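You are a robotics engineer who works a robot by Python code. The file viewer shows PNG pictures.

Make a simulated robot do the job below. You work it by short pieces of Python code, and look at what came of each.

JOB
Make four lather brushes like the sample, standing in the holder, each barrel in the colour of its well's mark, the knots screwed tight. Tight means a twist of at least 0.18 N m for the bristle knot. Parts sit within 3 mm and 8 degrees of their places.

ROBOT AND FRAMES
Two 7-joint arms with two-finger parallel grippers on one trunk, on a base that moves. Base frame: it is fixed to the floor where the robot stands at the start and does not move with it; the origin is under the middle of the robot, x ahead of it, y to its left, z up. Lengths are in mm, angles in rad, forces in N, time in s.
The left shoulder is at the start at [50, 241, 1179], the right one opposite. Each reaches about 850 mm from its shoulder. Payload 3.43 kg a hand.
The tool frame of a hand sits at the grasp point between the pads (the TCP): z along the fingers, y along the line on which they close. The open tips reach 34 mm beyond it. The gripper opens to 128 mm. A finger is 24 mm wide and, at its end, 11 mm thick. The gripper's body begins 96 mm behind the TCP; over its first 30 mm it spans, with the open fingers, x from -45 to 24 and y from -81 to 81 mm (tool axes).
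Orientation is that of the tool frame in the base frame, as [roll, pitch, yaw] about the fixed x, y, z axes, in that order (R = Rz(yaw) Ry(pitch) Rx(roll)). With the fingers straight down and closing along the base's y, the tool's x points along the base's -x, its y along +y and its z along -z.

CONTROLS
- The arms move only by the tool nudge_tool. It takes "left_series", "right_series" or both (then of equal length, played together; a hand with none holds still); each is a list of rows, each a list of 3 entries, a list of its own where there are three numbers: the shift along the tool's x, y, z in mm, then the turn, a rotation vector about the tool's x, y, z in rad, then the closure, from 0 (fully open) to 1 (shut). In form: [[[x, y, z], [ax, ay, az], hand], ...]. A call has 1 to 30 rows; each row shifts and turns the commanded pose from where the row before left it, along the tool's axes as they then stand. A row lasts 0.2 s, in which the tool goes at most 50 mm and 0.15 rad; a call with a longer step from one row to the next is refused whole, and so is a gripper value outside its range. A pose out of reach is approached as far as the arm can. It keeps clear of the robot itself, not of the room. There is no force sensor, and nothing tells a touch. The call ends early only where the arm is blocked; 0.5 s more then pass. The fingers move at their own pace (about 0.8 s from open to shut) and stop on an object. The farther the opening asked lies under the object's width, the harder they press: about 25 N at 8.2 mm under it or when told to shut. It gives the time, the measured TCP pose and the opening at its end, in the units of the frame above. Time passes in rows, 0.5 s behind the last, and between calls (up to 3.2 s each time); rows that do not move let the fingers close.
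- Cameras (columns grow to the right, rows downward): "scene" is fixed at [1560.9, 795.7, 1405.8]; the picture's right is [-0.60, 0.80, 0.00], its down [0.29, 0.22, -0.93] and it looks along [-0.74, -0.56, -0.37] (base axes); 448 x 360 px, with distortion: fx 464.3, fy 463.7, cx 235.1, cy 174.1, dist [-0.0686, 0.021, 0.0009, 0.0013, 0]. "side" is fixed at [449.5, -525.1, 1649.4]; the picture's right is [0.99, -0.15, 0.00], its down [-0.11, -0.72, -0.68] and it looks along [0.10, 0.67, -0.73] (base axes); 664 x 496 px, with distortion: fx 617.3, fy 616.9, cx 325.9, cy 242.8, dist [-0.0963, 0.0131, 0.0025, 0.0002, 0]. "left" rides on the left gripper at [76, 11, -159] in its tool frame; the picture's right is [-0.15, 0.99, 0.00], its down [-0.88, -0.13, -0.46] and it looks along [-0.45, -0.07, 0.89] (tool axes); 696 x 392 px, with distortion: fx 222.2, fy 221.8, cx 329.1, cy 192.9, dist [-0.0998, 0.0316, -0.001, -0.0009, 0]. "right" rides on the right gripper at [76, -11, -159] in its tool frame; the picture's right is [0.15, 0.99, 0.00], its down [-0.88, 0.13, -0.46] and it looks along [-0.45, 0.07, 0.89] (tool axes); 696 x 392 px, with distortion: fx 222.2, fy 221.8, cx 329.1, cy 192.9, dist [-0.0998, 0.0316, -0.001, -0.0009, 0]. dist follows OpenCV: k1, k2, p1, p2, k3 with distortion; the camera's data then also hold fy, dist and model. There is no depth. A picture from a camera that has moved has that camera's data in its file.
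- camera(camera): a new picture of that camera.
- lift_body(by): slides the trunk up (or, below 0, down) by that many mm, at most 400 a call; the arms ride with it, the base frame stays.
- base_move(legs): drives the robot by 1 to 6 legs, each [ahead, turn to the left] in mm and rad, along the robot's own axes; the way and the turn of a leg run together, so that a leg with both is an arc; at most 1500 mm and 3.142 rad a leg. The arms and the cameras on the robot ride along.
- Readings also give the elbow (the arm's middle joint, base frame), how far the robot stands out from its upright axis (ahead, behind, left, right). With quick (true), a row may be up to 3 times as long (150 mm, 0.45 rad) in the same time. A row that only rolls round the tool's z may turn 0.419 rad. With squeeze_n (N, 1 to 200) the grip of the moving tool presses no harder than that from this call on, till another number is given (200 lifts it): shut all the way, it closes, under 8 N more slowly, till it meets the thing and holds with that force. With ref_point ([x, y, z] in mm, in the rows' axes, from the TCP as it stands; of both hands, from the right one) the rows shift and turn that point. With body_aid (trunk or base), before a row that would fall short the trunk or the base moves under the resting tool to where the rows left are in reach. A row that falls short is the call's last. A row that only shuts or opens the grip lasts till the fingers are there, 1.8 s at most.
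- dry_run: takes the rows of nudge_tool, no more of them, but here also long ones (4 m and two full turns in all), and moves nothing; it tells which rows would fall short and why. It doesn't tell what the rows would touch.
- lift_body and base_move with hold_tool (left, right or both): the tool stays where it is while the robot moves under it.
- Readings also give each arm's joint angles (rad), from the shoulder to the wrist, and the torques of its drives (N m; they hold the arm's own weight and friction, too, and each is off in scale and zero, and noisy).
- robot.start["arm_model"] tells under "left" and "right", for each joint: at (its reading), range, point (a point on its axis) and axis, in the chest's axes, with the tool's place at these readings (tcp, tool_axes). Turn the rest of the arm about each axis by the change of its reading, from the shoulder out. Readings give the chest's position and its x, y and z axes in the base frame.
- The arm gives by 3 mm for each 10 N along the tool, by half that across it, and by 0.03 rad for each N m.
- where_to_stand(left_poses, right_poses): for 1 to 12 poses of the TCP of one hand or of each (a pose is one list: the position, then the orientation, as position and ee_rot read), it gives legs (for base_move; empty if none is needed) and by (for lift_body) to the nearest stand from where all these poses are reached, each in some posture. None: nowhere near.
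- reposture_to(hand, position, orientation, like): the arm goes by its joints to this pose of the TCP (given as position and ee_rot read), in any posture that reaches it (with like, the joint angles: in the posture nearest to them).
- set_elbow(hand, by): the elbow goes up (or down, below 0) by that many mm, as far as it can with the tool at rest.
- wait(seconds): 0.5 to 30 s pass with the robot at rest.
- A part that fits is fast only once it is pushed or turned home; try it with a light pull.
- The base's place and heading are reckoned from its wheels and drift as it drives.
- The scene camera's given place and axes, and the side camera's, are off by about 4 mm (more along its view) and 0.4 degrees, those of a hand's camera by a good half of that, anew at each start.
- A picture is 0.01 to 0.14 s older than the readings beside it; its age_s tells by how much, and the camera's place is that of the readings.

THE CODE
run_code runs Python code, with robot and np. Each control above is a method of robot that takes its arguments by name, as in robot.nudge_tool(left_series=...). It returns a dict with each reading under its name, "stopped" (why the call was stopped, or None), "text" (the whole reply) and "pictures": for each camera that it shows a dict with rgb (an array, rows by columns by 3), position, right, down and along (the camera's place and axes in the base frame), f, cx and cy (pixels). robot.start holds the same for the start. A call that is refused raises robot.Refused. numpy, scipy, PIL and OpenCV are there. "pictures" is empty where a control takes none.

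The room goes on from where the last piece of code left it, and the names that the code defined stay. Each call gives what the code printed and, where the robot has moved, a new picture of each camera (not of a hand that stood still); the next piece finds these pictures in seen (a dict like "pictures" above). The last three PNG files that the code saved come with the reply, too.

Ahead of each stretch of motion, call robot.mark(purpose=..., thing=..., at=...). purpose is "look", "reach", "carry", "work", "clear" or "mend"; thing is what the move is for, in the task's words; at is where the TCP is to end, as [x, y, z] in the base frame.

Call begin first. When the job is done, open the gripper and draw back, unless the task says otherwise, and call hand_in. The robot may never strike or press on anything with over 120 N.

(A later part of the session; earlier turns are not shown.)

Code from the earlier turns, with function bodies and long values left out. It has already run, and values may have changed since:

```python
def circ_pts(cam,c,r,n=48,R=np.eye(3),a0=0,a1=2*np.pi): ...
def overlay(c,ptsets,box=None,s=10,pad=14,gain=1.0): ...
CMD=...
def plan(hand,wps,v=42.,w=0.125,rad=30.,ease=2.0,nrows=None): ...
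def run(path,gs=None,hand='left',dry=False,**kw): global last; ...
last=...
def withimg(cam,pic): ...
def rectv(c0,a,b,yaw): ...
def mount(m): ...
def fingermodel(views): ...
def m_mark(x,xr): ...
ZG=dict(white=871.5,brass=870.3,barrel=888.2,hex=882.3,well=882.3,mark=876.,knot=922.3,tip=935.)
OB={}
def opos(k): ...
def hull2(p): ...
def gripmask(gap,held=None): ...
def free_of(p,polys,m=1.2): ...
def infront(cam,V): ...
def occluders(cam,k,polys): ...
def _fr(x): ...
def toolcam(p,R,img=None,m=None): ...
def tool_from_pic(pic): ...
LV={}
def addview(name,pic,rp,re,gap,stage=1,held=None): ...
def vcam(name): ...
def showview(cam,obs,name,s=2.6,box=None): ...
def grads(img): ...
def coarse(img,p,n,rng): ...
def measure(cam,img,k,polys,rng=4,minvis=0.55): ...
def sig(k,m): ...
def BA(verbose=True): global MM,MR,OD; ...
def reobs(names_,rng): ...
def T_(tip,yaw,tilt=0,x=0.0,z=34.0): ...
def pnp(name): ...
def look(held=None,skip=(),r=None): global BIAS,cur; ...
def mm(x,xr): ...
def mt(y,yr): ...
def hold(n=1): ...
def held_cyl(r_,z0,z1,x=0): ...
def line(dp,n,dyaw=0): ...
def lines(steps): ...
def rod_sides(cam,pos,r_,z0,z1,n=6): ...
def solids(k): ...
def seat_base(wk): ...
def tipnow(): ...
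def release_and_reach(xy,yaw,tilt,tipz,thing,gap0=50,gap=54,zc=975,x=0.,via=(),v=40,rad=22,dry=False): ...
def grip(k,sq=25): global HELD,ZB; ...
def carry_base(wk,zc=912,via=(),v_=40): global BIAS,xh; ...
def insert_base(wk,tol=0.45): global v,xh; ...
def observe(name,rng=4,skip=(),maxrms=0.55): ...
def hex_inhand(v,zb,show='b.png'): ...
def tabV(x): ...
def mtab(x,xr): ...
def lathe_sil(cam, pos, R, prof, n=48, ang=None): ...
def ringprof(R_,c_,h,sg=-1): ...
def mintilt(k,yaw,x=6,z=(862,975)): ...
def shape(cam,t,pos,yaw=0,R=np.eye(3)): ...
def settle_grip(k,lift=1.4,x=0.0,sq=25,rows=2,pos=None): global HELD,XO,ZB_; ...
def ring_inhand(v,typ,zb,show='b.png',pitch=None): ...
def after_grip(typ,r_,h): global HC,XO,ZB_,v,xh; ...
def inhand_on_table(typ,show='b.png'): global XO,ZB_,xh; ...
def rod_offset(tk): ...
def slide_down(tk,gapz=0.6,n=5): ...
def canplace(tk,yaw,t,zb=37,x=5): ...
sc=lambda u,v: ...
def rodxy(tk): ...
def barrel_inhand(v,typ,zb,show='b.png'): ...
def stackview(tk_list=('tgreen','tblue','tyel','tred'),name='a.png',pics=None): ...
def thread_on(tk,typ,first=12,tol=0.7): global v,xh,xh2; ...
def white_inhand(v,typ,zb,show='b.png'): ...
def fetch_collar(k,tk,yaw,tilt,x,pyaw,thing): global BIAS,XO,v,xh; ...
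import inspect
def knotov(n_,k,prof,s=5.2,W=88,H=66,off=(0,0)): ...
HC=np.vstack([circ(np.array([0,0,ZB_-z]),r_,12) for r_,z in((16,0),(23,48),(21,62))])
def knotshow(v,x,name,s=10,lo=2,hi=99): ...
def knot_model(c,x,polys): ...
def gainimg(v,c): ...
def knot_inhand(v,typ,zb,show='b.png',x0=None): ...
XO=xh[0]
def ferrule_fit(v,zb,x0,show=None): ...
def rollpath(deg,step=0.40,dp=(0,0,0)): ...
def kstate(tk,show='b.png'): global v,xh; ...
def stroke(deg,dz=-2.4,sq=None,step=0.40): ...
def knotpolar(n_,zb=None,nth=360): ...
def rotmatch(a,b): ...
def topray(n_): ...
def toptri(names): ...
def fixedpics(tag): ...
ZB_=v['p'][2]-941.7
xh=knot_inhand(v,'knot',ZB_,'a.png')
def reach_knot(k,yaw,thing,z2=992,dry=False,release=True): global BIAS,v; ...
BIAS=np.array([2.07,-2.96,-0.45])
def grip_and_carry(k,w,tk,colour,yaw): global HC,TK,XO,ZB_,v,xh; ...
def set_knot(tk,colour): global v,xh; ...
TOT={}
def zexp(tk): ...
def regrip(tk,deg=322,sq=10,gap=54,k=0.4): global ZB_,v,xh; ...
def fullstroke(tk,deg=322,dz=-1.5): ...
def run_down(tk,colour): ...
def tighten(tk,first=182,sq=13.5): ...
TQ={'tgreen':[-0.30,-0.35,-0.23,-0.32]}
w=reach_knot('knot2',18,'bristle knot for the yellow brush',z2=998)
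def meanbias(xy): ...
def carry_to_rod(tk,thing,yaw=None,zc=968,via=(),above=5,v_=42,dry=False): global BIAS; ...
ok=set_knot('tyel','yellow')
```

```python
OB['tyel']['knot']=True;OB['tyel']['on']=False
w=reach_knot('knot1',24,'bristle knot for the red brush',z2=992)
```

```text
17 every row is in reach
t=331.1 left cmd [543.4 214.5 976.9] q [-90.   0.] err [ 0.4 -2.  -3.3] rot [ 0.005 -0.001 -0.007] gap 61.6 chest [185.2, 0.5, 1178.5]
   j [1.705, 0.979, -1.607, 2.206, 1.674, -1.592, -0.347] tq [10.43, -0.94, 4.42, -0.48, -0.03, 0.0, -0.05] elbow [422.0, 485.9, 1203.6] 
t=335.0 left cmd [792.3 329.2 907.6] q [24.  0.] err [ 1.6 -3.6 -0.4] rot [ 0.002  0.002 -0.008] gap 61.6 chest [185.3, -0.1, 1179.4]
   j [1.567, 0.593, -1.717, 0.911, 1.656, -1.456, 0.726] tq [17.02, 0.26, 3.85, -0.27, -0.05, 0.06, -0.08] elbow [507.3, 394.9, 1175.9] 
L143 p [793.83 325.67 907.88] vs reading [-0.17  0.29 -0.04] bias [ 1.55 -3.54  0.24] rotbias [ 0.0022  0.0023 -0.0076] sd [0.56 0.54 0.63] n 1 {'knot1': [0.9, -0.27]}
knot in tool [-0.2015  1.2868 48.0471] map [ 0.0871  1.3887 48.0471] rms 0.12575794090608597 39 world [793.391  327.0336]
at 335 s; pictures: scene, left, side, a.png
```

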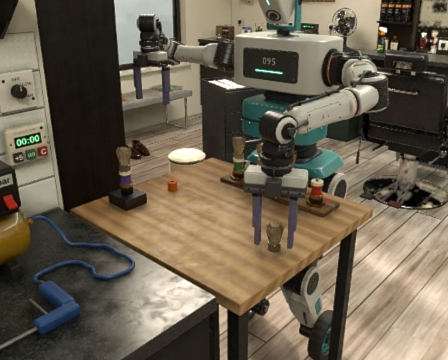

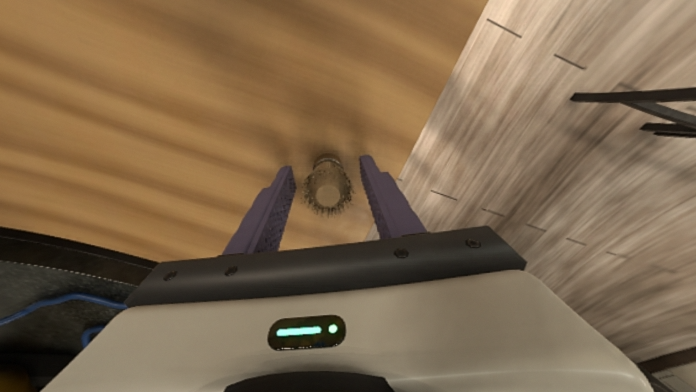

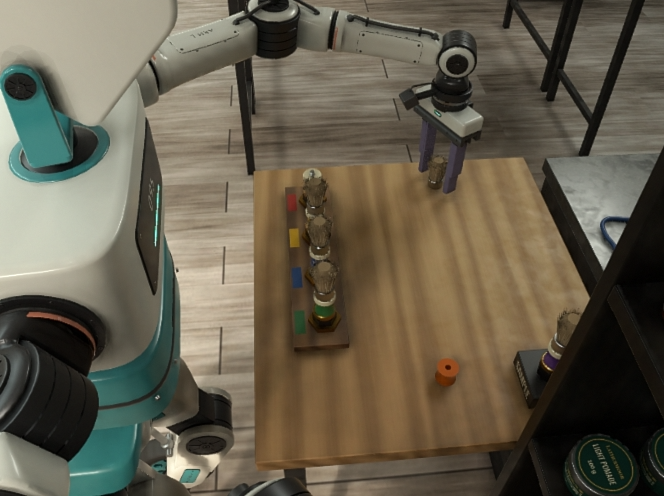

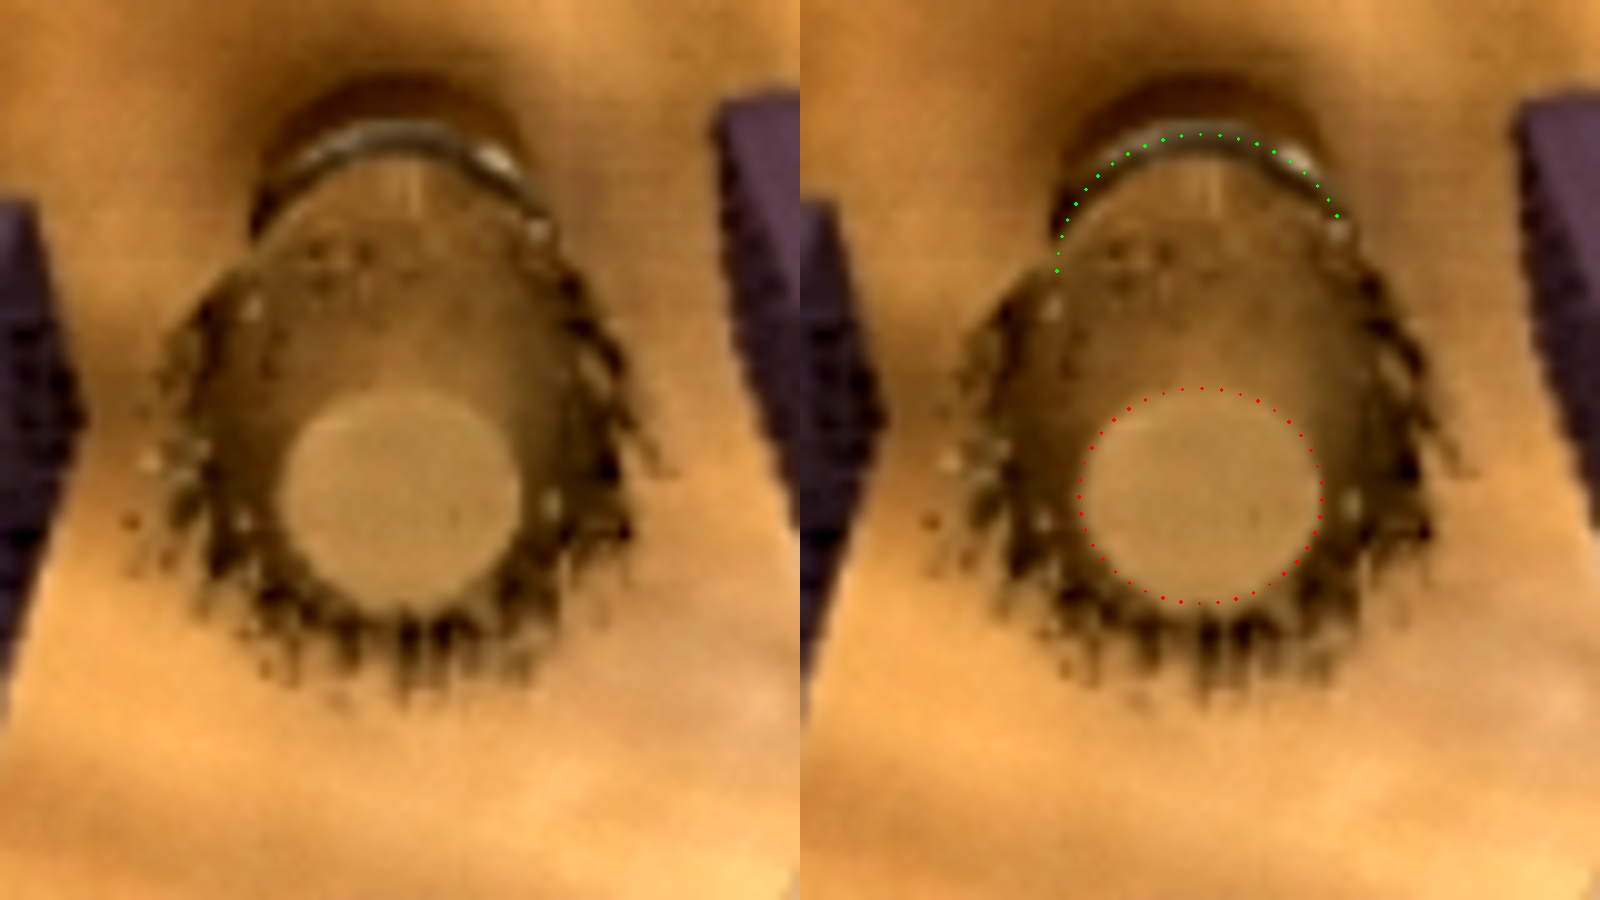

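```python
_mb=meanbias
def meanbias(xy):
    _mb(xy);return np.array([0.7,-3.3,-1.2])   # the arm's recent landing offset near the wells
e=grip_and_carry('knot1',w,'tred','red',105)
```

```text
settle [-0.515   1.28   -9.4429]
t=336.9 left cmd [791.8 330.5 898.2] q [24.  0.] err [ 0.9 -3.9 -3.3] rot [ 0.004 -0.    -0.008] gap 36.9 chest [185.4, -0.1, 1179.4]
   j [1.548, 0.597, -1.716, 0.911, 1.649, -1.436, 0.723] tq [16.88, -0.18, 3.69, -0.67, 0.01, -0.05, -0.01] elbow [504.3, 399.3, 1172.7] 
expected underside in tool [-0.0057 -0.0136 38.6   ]
L144 p [793.53 326.47 895.43] vs reading [0. 0. 0.] bias [ 1.76 -4.02 -2.77] rotbias [ 0.0035 -0.0008 -0.0081] sd [0. 0. 0.] n 0 {}
knot top in hand [ 0.3345  0.1196 35.5887  8.9747] 0.12467255899884713 36
16 bias [-0.037  -0.2078  0.9565] [0.9995 0.8979 0.8958]
13 every row is in reach
t=340.0 left cmd [550.6 304.4 987.4] q [105.   0.] err [ 0.9 -4.3 -3.7] rot [ 0.002 -0.002 -0.004] gap 36.9 chest [185.2, 1.5, 1180.5]
   j [1.838, 1.234, -1.737, 2.164, 1.689, -1.593, 2.754] tq [9.17, -1.83, 4.34, -1.02, -0.04, 0.05, -0.05] elbow [354.3, 530.9, 1207.7] 
L145 p [551.   298.97 984.26] vs reading [ 0.13 -0.52 -0.01] bias [ 0.41 -5.43 -3.13] rotbias [ 0.0004 -0.002  -0.0048] sd [0.3  0.26 0.64] n 1 {}
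knot top in hand [-0.4384 -0.2004 35.5887  9.2844] 0.2195788259326635 37
ferrule foot in hand [2.2344 0.5745] 0.18113729573726872 23
hole - rod tip [-0.4782 -1.8234  0.8165]
rod [551.6332 301.2786] ["left joints allow a turn about the tool's z of: [5.76, -0.175]"]
at 340 s; pictures: scene, left, side, b.png, c.png, a.png
```

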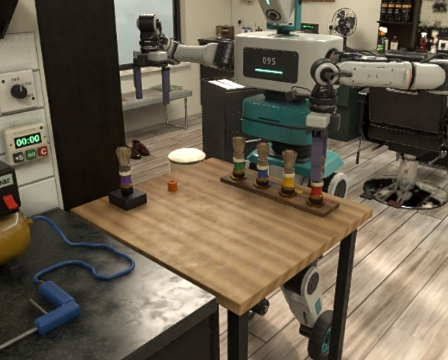

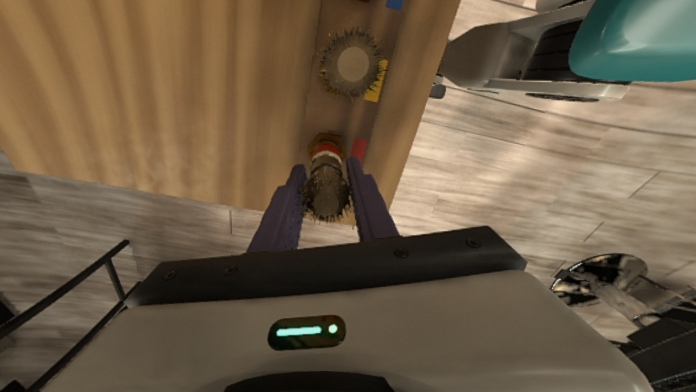

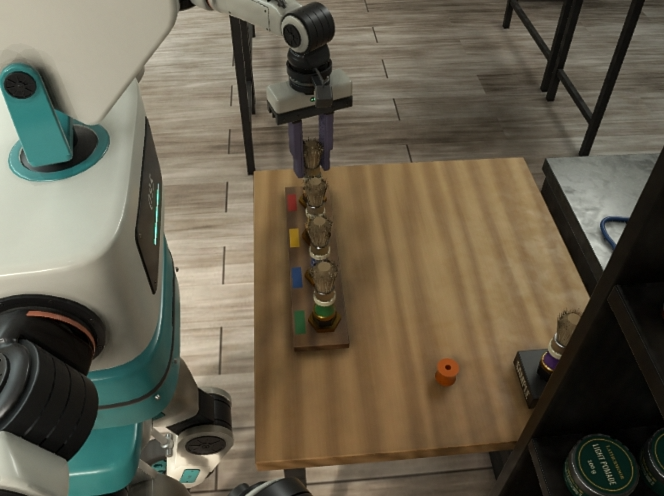

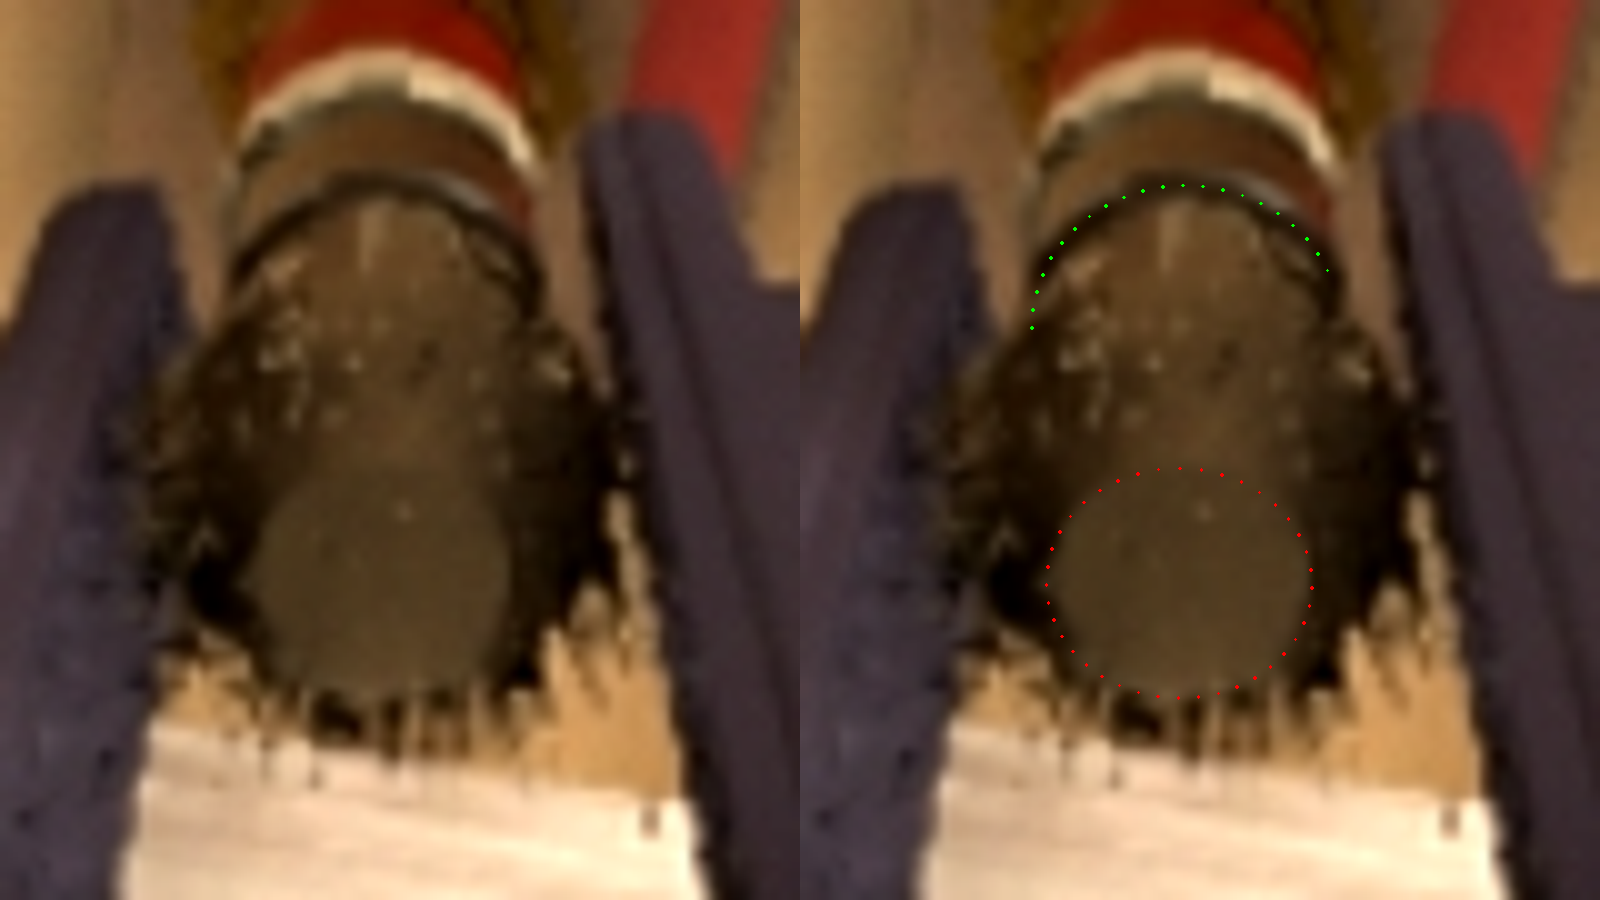

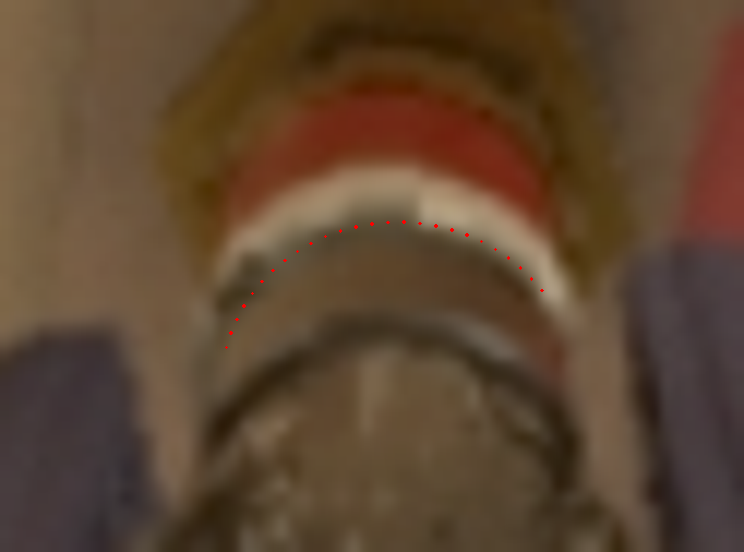

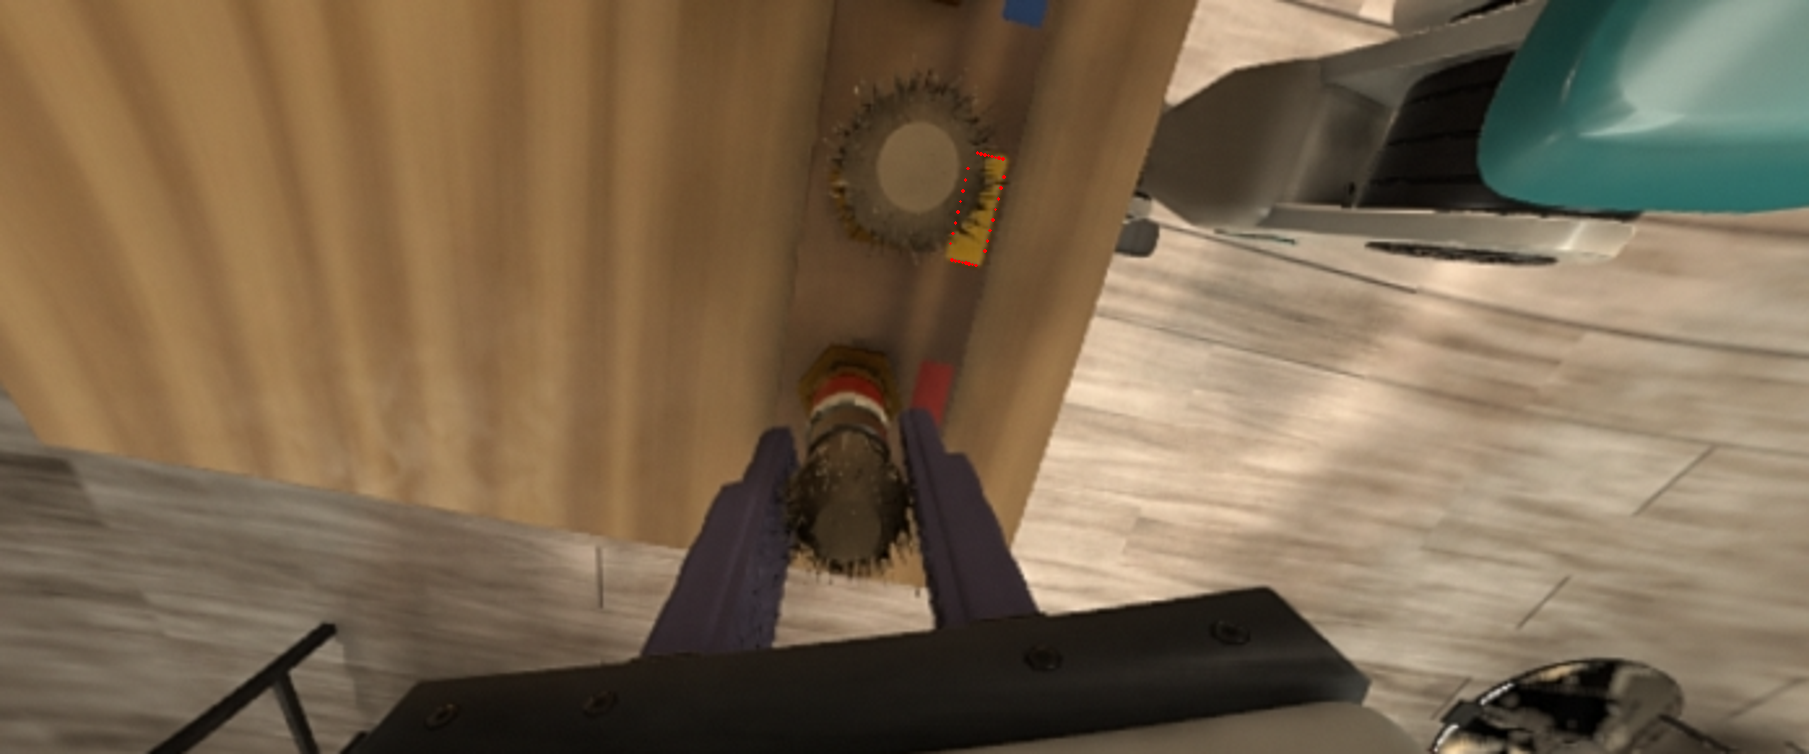

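```python
xh[:2]=[0.33,0.05];XO=0.33
e=rod_offset('tred')
run(lines([((-e[0]*0.85,-e[1]*0.85,0.4),1)]));v=look(held=HC,skip=('tred',));e=rod_offset('tred')
c=vcam(cur);rx=rodxy('tred')
overlay(c,[(circ_pts(c,np.r_[rx,930.],16,60)[0],'red'),(circ_pts(c,np.r_[rx,903.5],16.3,60)[0],'cyan'),(circ_pts(c,v['p']+v['R']@[xh[0],xh[1],ZB_],14.2,60)[0],'lime')],s=13,pad=10,gain=1.5).save('a.png')
```

```text
hole - rod tip [-0.5251 -2.6302  0.8161]
t=340.6 left cmd [551.  306.6 987.8] q [105.   0.] err [-0.1 -2.  -4.4] rot [ 0.002 -0.002 -0.004] gap 36.9 chest [185.4, 1.5, 1180.6]
   j [1.838, 1.244, -1.733, 2.157, 1.689, -1.599, 2.738] tq [9.13, -2.68, 4.32, -0.98, 0.03, -0.03, -0.04] elbow [349.5, 528.4, 1208.1] 
L146 p [551.72 303.47 984.41] vs reading [-0.45 -0.66  0.38] bias [ 0.67 -3.17 -3.39] rotbias [ 0.0009 -0.001  -0.0044] sd [0.29 0.28 0.63] n 2 {'mred': [0.1, 1.01]}
hole - rod tip [0.1563 1.887  0.9578]
at 341 s; pictures: scene, left, side, a.png
```

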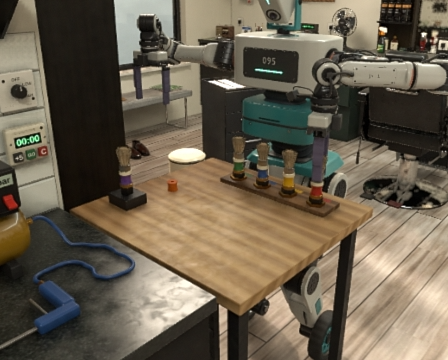

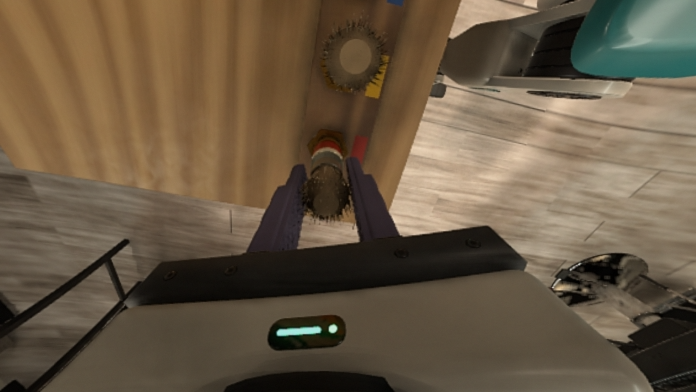

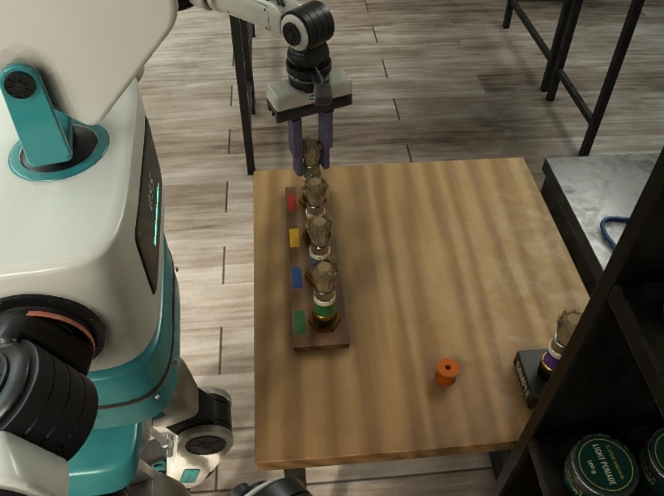

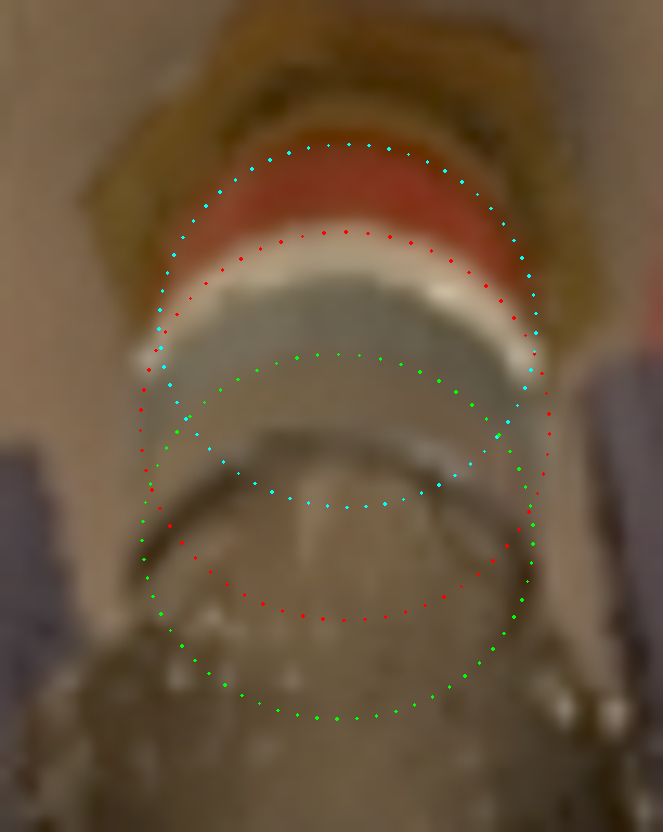

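```python
for it in range(3):
    e=rod_offset('tred')
    if np.hypot(*e[:2])<1.1: break
    run(lines([((-e[0]*0.8,-e[1]*0.8,0.0),1)]));v=look(held=HC,skip=('tred',))
e=rod_offset('tred')
if np.hypot(*e[:2])<1.15:
    pa=lines([((0,0,-(e[2]+5.6)),3)]);pa=[(p+np.array([-e[0],-e[1],0])*0.6,R,q) for p,R,q in pa]
    run(pa);v=look(held=HC,skip=('tred',));xk=knot_inhand(v,'knot',ZB_,'b.png');e=rod_offset('tred');print('underside',ZG['tip']+e[2])
```

```text
hole - rod tip [0.1563 1.887  0.9578]
t=341.1 left cmd [550.9 305.1 987.8] q [105.   0.] err [-1.4 -2.4 -4.1] rot [ 0.002 -0.002 -0.004] gap 36.9 chest [185.4, 1.5, 1180.5]
   j [1.838, 1.241, -1.733, 2.161, 1.689, -1.597, 2.745] tq [9.13, -2.67, 4.79, -0.27, -0.04, 0.01, 0.01] elbow [350.3, 531.3, 1211.4] 
L147 p [550.96 302.19 983.79] vs reading [ 0.47 -0.25  0.19] bias [ 0.05 -2.94 -4.  ] rotbias [ 0.0015 -0.002  -0.0039] sd [0.29 0.26 0.63] n 2 {'mred': [-0.03, 1.05]}
hole - rod tip [-0.5629  0.629   0.3449]
hole - rod tip [-0.5629  0.629   0.3449]
t=341.9 left cmd [551.3 304.8 981.9] q [105.   0.] err [ 0.7 -2.2 -1.1] rot [-0.     0.002 -0.006] gap 36.9 chest [185.0, 1.3, 1180.7]
   j [1.827, 1.234, -1.737, 2.154, 1.686, -1.59, 2.742] tq [8.01, -1.82, 3.66, -1.38, -0.56, 0.36, -0.04] elbow [355.6, 524.6, 1208.7] 
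L148 p [552.89 300.75 981.36] vs reading [-0.18 -0.85  0.32] bias [ 1.64 -4.   -0.49] rotbias [-0.0001  0.0015 -0.0068] sd [0.29 0.29 0.63] n 2 {'mred': [0.19, 1.04]}
knot top in hand [ 0.2388  0.0659 35.5887  9.1087] 0.14949526577152927 38
hole - rod tip [ 1.2401 -0.8656 -2.088 ]
underside 945.7702502423284
at 342 s; pictures: scene, side, b.png
```

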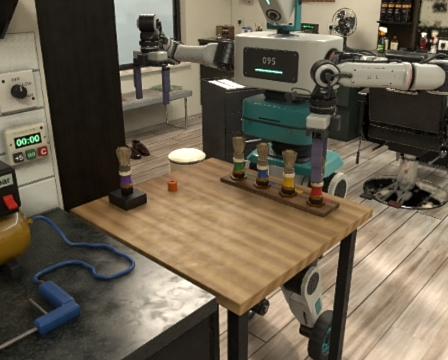

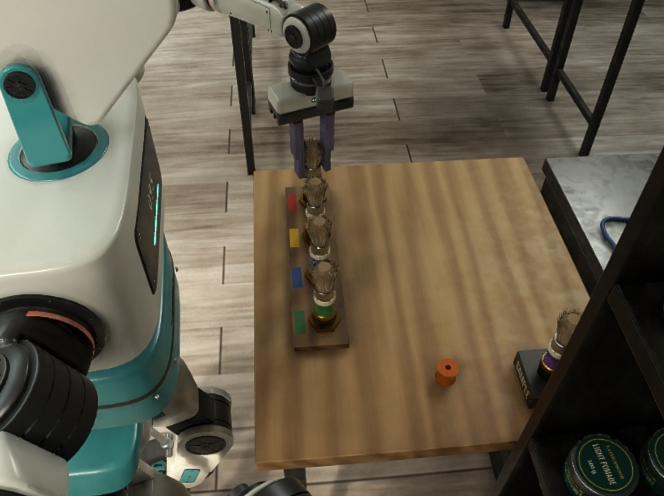

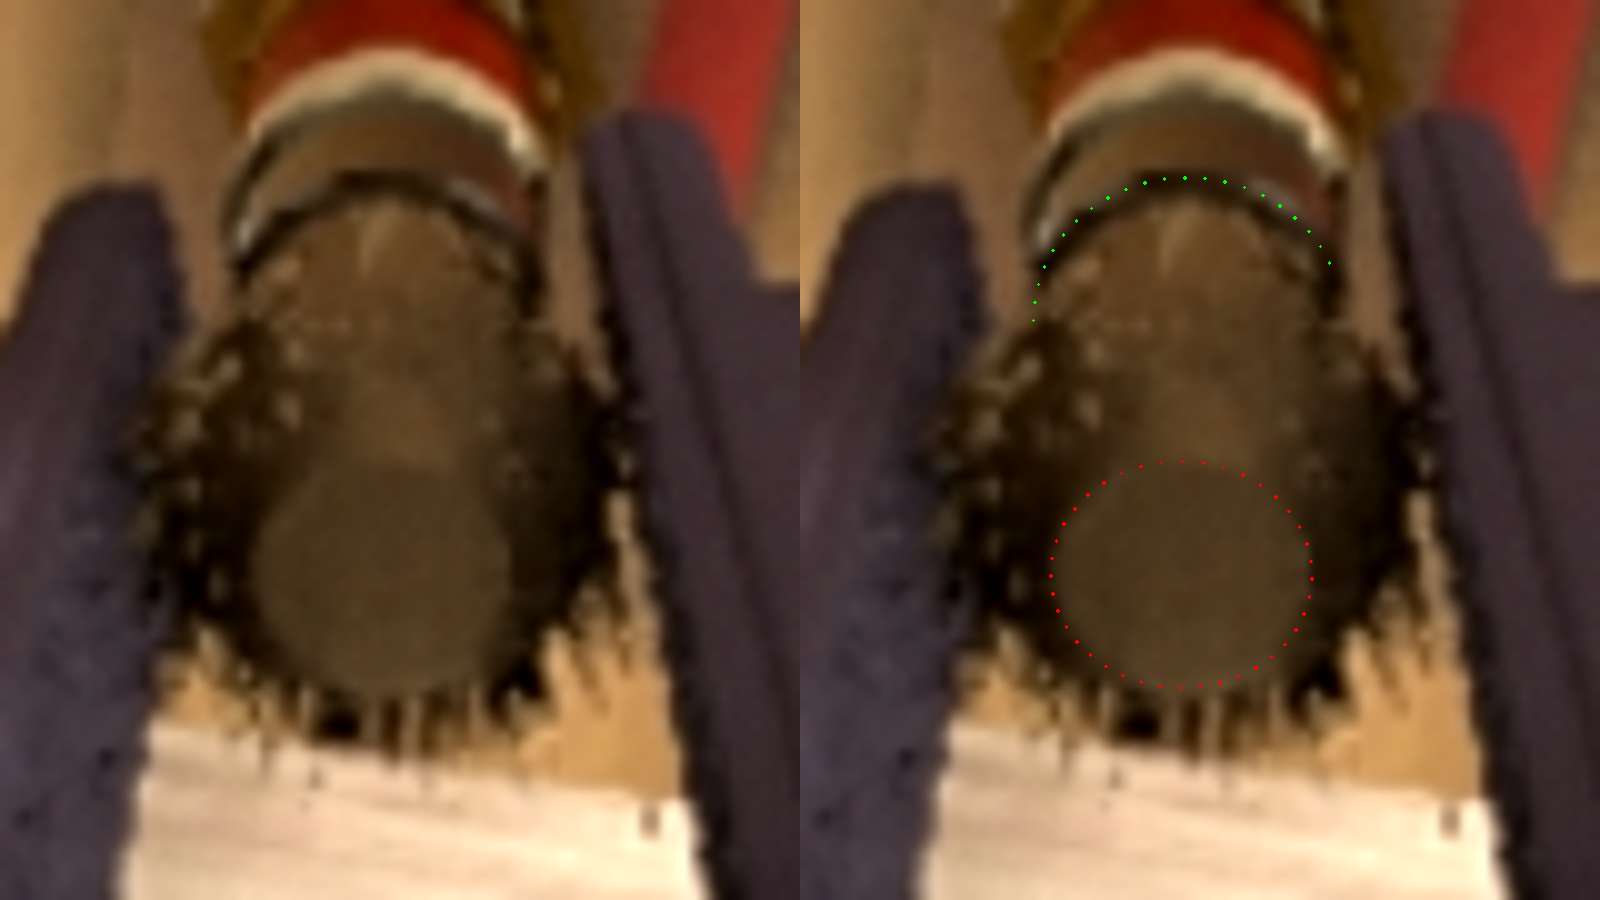

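```python
ZBIAS=-2.8
src=inspect.getsource(regrip).replace("zexp(tk)+38-0.3-c['p'][2]","zexp(tk)+38-ZBIAS-c['p'][2]");exec(src)
tk='tred';xh=xk
robot.mark(purpose='work',thing='screw the bristle knot onto the red brush',at=[float(a) for a in rodxy(tk)]+[977.6])
TOT[tk]=0;d=fullstroke(tk,dz=-0.7)
zu=LV[cur]['p'][2]-ZB_;print(zu)
if zu<944.6:
    for i in range(3):
        assert last['left_joint torques'][6]>-0.2
        regrip(tk,deg=d);d=fullstroke(tk)
```

```text
t=345.4 left cmd [551.3 304.8 981.2] q [-217.    0.] err [ 0.6 -4.4 -1.1] rot [ 0.002 -0.    -0.01 ] gap 36.9 chest [186.3, 0.1, 1176.0]
   j [1.794, 1.236, -1.681, 2.157, 1.686, -1.616, -2.876] tq [8.41, -2.06, 3.56, -0.82, -0.07, -0.12, -0.06] elbow [355.0, 526.8, 1200.6] 
L149 p [551.79 300.41 980.1 ] vs reading [-0.54  0.31 -0.37] bias [ 0.53 -4.34 -1.05] rotbias [ 0.0031 -0.0005 -0.0093] sd [0.32 0.29 0.55] n 2 {}
knot top in hand [ 0.5598  0.0175 35.5887  9.0649] 0.10776987040835244 39
hole - rod tip [ 0.6073 -1.1164 -3.3468]
yaw -217.0 underside 944.51 by reading 944.88 j7 -2.876 tq7 -0.06
TOTAL 322 expected underside 943.58
944.5120875671818
t=350.6 left cmd [551.2 305.1 984.2] q [105.   0.] err [ 0.9 -3.3 -3.1] rot [ 0.     0.003 -0.002] gap 37.0 chest [184.6, 0.1, 1177.4]
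   j [1.88, 1.232, -1.777, 2.154, 1.703, -1.59, 2.744] tq [9.56, -2.13, 4.59, -0.64, -0.04, -0.01, 0.0] elbow [352.4, 527.7, 1207.7] 
L150 p [552.26 301.65 981.66] vs reading [-0.31 -0.32  0.33] bias [ 1.07 -3.45 -2.49] rotbias [ 0.0016  0.003  -0.0027] sd [0.28 0.26 0.63] n 2 {'mred': [0.06, 1.22]}
knot top in hand [ 0.1393 -0.1197 38.0801  9.1629] 0.13898956735957754 31
hole - rod tip [ 0.6693  0.3332 -4.2767]
t=354.2 left cmd [551.2 305.1 982.7] q [-217.    0.] err [-0.3 -2.9 -2.9] rot [-0.003 -0.004 -0.007] gap 37.0 chest [184.5, 0.1, 1177.7]
   j [1.761, 1.243, -1.646, 2.159, 1.681, -1.621, -2.878] tq [10.16, -0.98, 4.82, -0.53, -0.41, 0.04, 0.0] elbow [355.5, 528.1, 1199.9] 
L151 p [551.76 301.89 980.34] vs reading [-0.36 -0.57 -0.02] bias [ 0.56 -3.21 -2.31] rotbias [-0.002  -0.0023 -0.0085] sd [0.34 0.34 0.57] n 2 {'myel': [0.79, -0.56]}
knot top in hand [ 0.2873 -0.109  38.0801  9.1673] 0.13128766808305262 37
hole - rod tip [ 0.5044  0.4447 -5.6   ]
yaw -217.0 underside 942.26 by reading 942.28 j7 -2.878 tq7 0.0
TOTAL 644 expected underside 942.46
t=359.5 left cmd [551.1 304.9 983.3] q [105.   0.] err [ 1.3 -2.7 -3.3] rot [ 0.003  0.    -0.006] gap 37.7 chest [185.6, 0.0, 1176.4]
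   j [1.868, 1.232, -1.765, 2.152, 1.7, -1.592, 2.74] tq [9.48, -2.16, 4.55, -0.6, -0.02, -0.01, 0.01] elbow [353.4, 526.1, 1209.8] 
L152 p [552.79 301.34 981.68] vs reading [-0.1  -0.08  0.28] bias [ 1.64 -3.52 -1.59] rotbias [ 0.0027  0.0014 -0.0059] sd [0.28 0.25 0.63] n 2 {'mred': [-0.04, 1.28]}
knot top in hand [-0.3027 -0.1894 39.2137  9.1248] 0.1046560887663326 33
hole - rod tip [ 1.2023  0.5068 -5.3934]
t=363.1 left cmd [551.1 304.9 981.8] q [-217.    0.] err [-0.5 -1.5 -2.2] rot [-0.002 -0.002 -0.016] gap 37.7 chest [184.4, 0.3, 1181.6]
   j [1.747, 1.25, -1.646, 2.159, 1.67, -1.613, -2.892] tq [7.96, -0.75, 3.95, -0.87, -0.38, -0.22, -0.05] elbow [353.5, 530.7, 1198.0] 
L153 p [551.2  302.85 979.31] vs reading [-0.08 -0.33 -0.26] bias [ 0.05 -2.01 -2.46] rotbias [-0.003  -0.0016 -0.0165] sd [0.34 0.34 0.56] n 2 {'myel': [0.77, -0.47]}
knot top in hand [-0.5546 -0.1234 39.2137  9.1355] 0.08511240853243589 38
hole - rod tip [-0.7356  1.8876 -7.7676]
yaw -217.0 underside 940.09 by reading 940.35 j7 -2.892 tq7 -0.05
TOTAL 966 expected underside 941.35
t=368.6 left cmd [551.3 304.2 982.1] q [105.   0.] err [ 0.8 -2.8 -3. ] rot [ 0.    -0.001 -0.01 ] gap 37.8 chest [185.2, 0.2, 1177.2]
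   j [1.878, 1.234, -1.778, 2.155, 1.7, -1.581, 2.737] tq [9.5, -2.1, 4.51, -0.44, 0.01, 0.01, 0.01] elbow [350.6, 527.0, 1210.3] 
L154 p [552.72 300.29 979.61] vs reading [ 0.16 -0.65 -0.01] bias [ 1.4  -3.94 -2.54] rotbias [-0.0005 -0.001  -0.0105] sd [0.3  0.25 0.64] n 1 {}
knot top in hand [-0.9511 -0.1364 38.2619  9.1873] 0.1224177516830584 33
hole - rod tip [ 1.0168 -0.0492 -6.5129]
t=372.0 left cmd [551.3 304.2 980.6] q [-217.    0.] err [ 0.6 -4.3 -1.9] rot [ 0.001  0.    -0.01 ] gap 37.8 chest [185.5, 0.2, 1180.9]
   j [1.721, 1.234, -1.625, 2.155, 1.662, -1.618, -2.875] tq [8.47, -1.5, 3.98, -0.97, -0.38, -0.07, -0.08] elbow [356.2, 529.5, 1198.5] 
L155 p [552.67 299.4  977.89] vs reading [-0.05 -0.23 -0.41] bias [ 1.35 -4.83 -2.75] rotbias [ 0.0014  0.0014 -0.0114] sd [0.33 0.31 0.55] n 2 {}
knot top in hand [-0.8077  0.0088 38.2619  9.0692] 0.10755973028104618 34
hole - rod tip [ 0.3383 -1.3373 -8.2266]
yaw -217.0 underside 939.63 by reading 940.04 j7 -2.875 tq7 -0.08
TOTAL 1288 expected underside 940.23
at 372 s; pictures: scene, left, side, a.png, b.png
```

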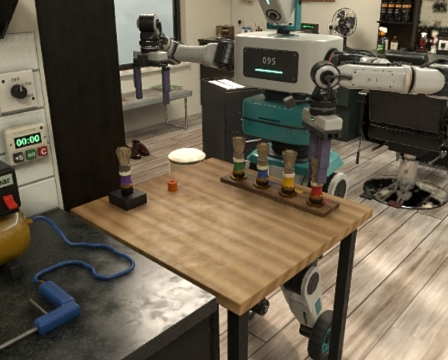

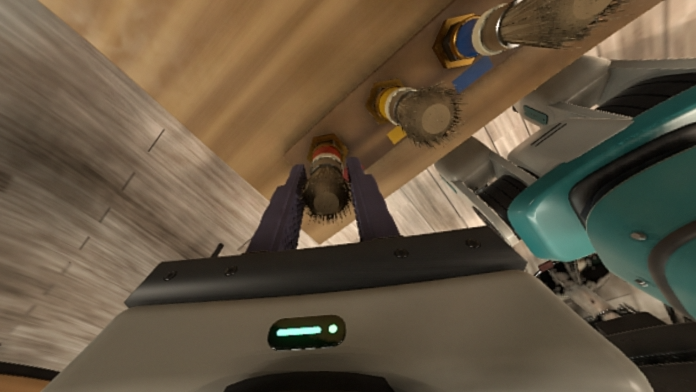

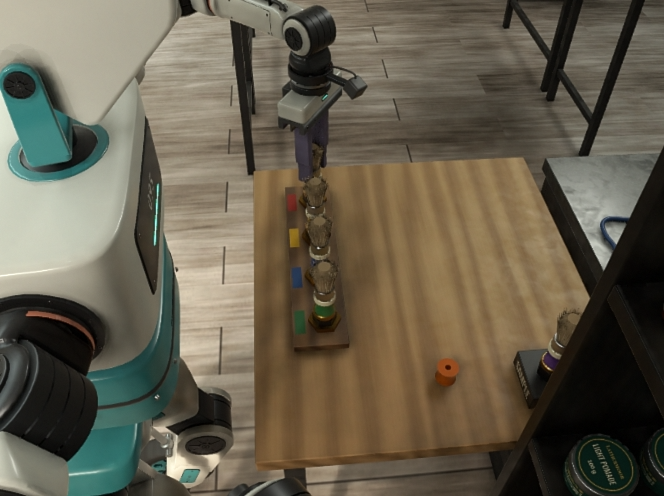

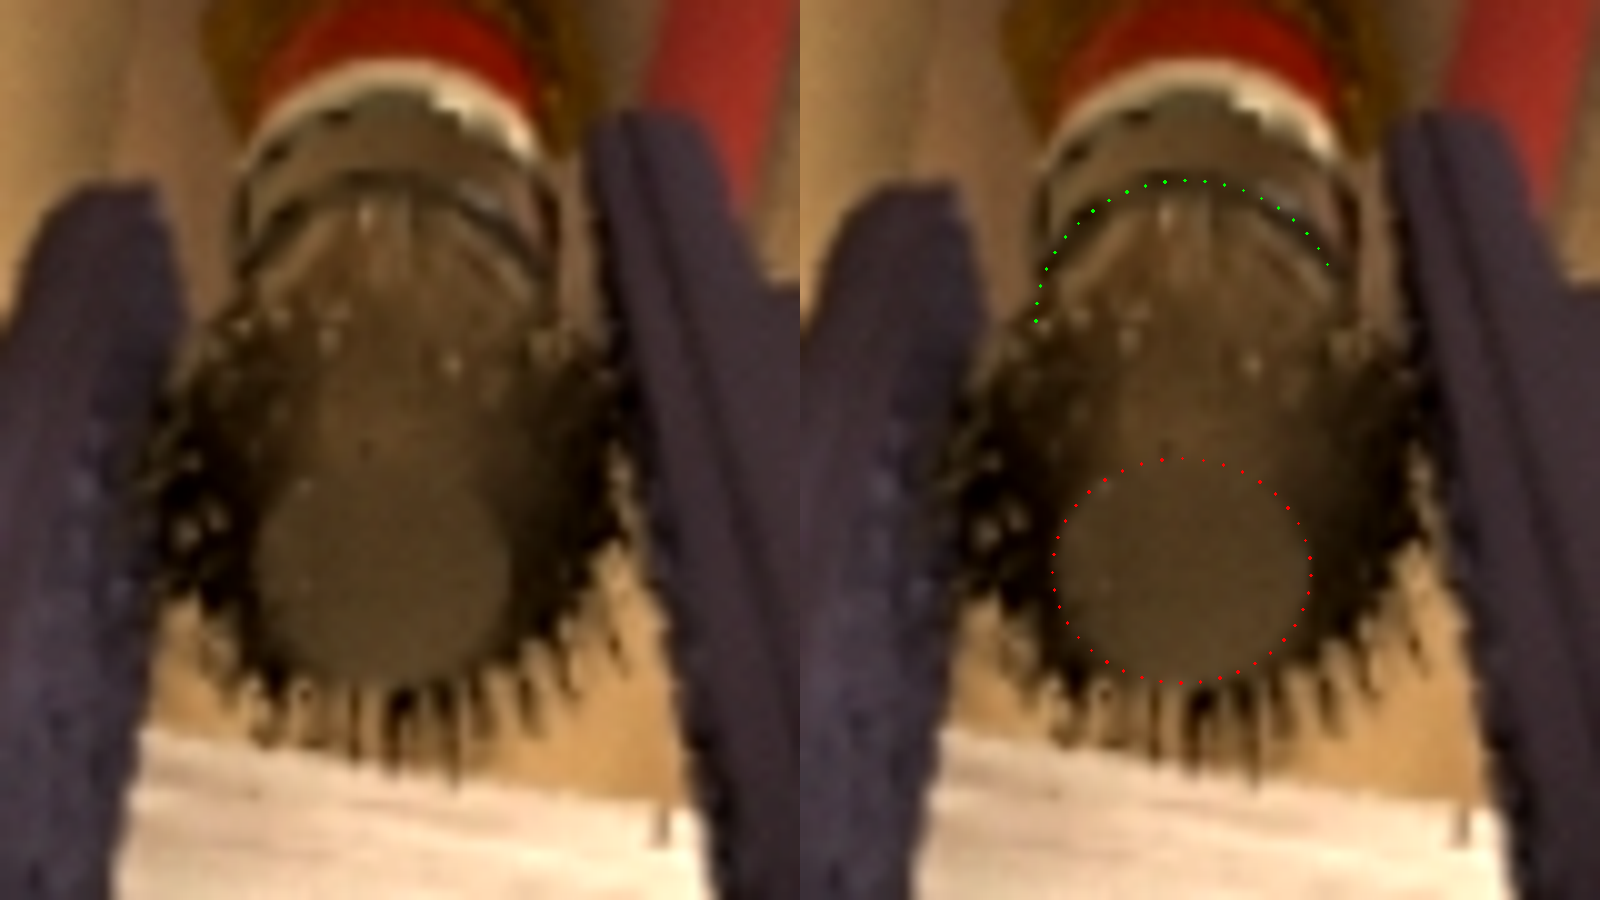

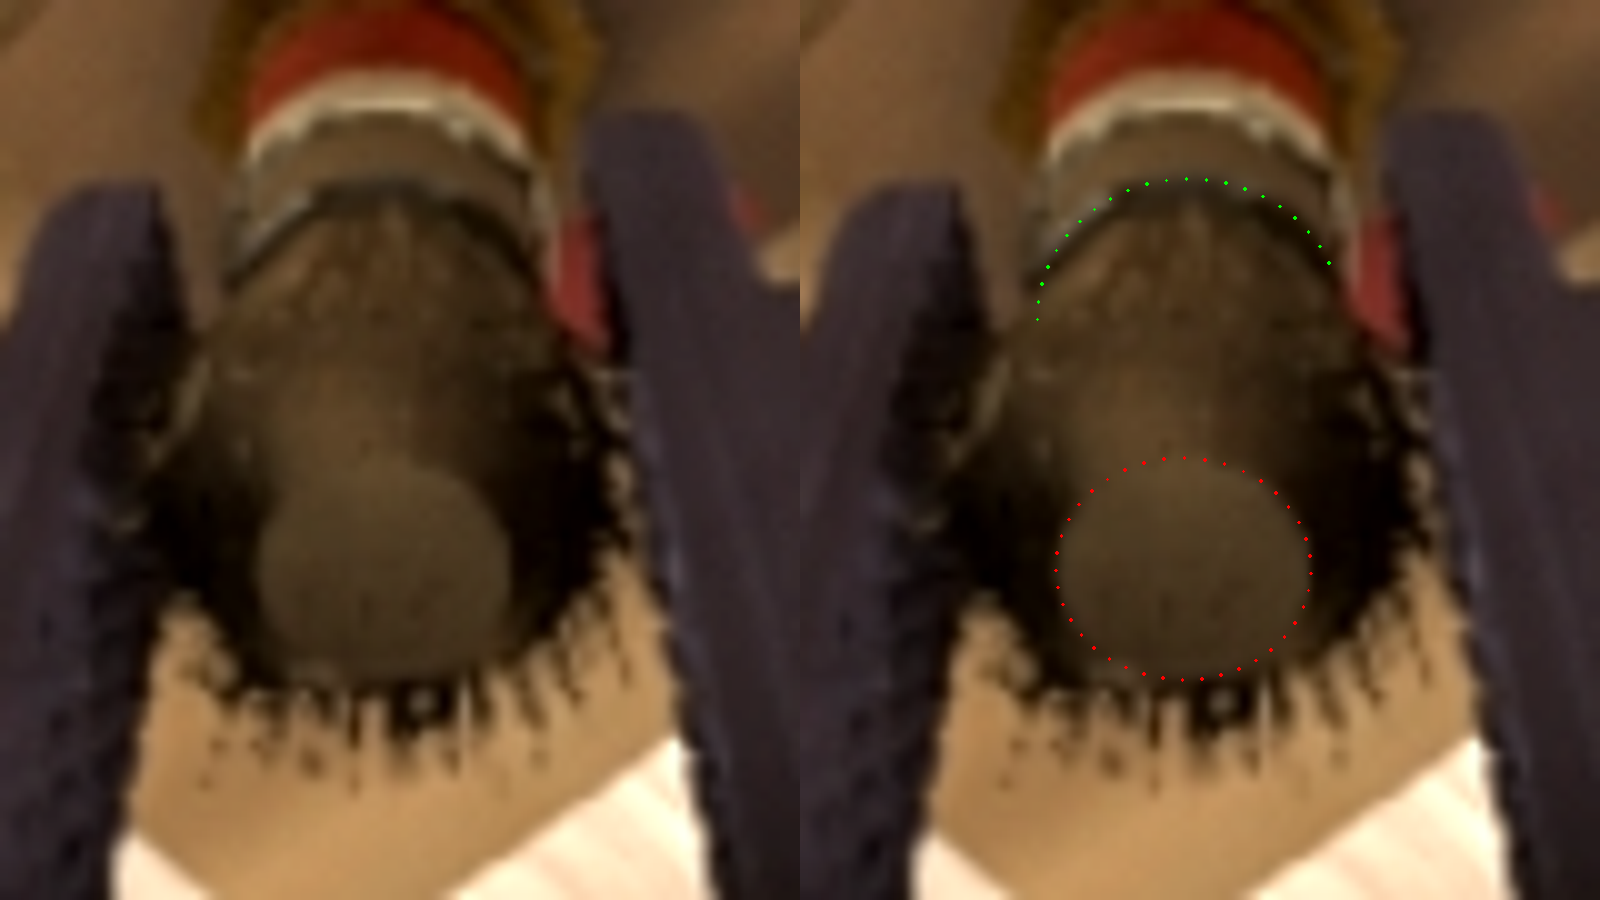

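```python
TQ['tred']=tighten('tred')
```

```text
t=377.3 left cmd [550.9 305.  981. ] q [105.   0.] err [ 0.9 -2.8 -1.9] rot [ 0.001  0.001 -0.01 ] gap 37.2 chest [186.0, -0.2, 1176.6]
   j [1.857, 1.234, -1.759, 2.152, 1.695, -1.588, 2.735] tq [9.66, -2.11, 4.58, -0.45, -0.04, 0.03, 0.04] elbow [353.2, 529.4, 1204.8] 
L156 p [552.63 301.45 979.75] vs reading [ 0.25 -0.25  0.23] bias [ 1.73 -3.53 -1.28] rotbias [ 0.0006  0.0003 -0.01  ] sd [0.28 0.26 0.63] n 2 {'mred': [0.05, 1.1]}
knot top in hand [-0.8789 -0.2728 39.5244  9.214 ] 0.14412474853253956 32
hole - rod tip [ 1.0344  1.1127 -7.6299]
t=380.1 left cmd [550.9 305.  980. ] q [-77.   0.] err [ 0.3 -2.4 -4.2] rot [0.    0.004 0.   ] gap 37.2 chest [185.6, 0.1, 1177.4]
   j [1.801, 1.239, -1.705, 2.155, 1.681, -1.599, -0.429] tq [8.45, -1.79, 4.16, 0.05, -0.18, -0.08, -0.37] elbow [352.1, 526.6, 1201.1] 
L157 p [552.16 301.94 977.26] vs reading [ 0.28 -0.7   0.16] bias [ 1.26 -3.04 -2.77] rotbias [-0.0009  0.0031 -0.0006] sd [0.4  0.44 0.63] n 1 {}
knot top in hand [-1.4037 -0.1308 39.5244  9.2756] 0.14599014191971457 34
hole - rod tip [  0.5911  -0.7673 -10.1227]
yaw -77.0 underside 937.74 by reading 937.57 j7 -0.429 tq7 -0.37
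TOTAL 1470
torque readings [-0.37, -0.3]
at 381 s; pictures: scene, left, side, a.png, b.png
```

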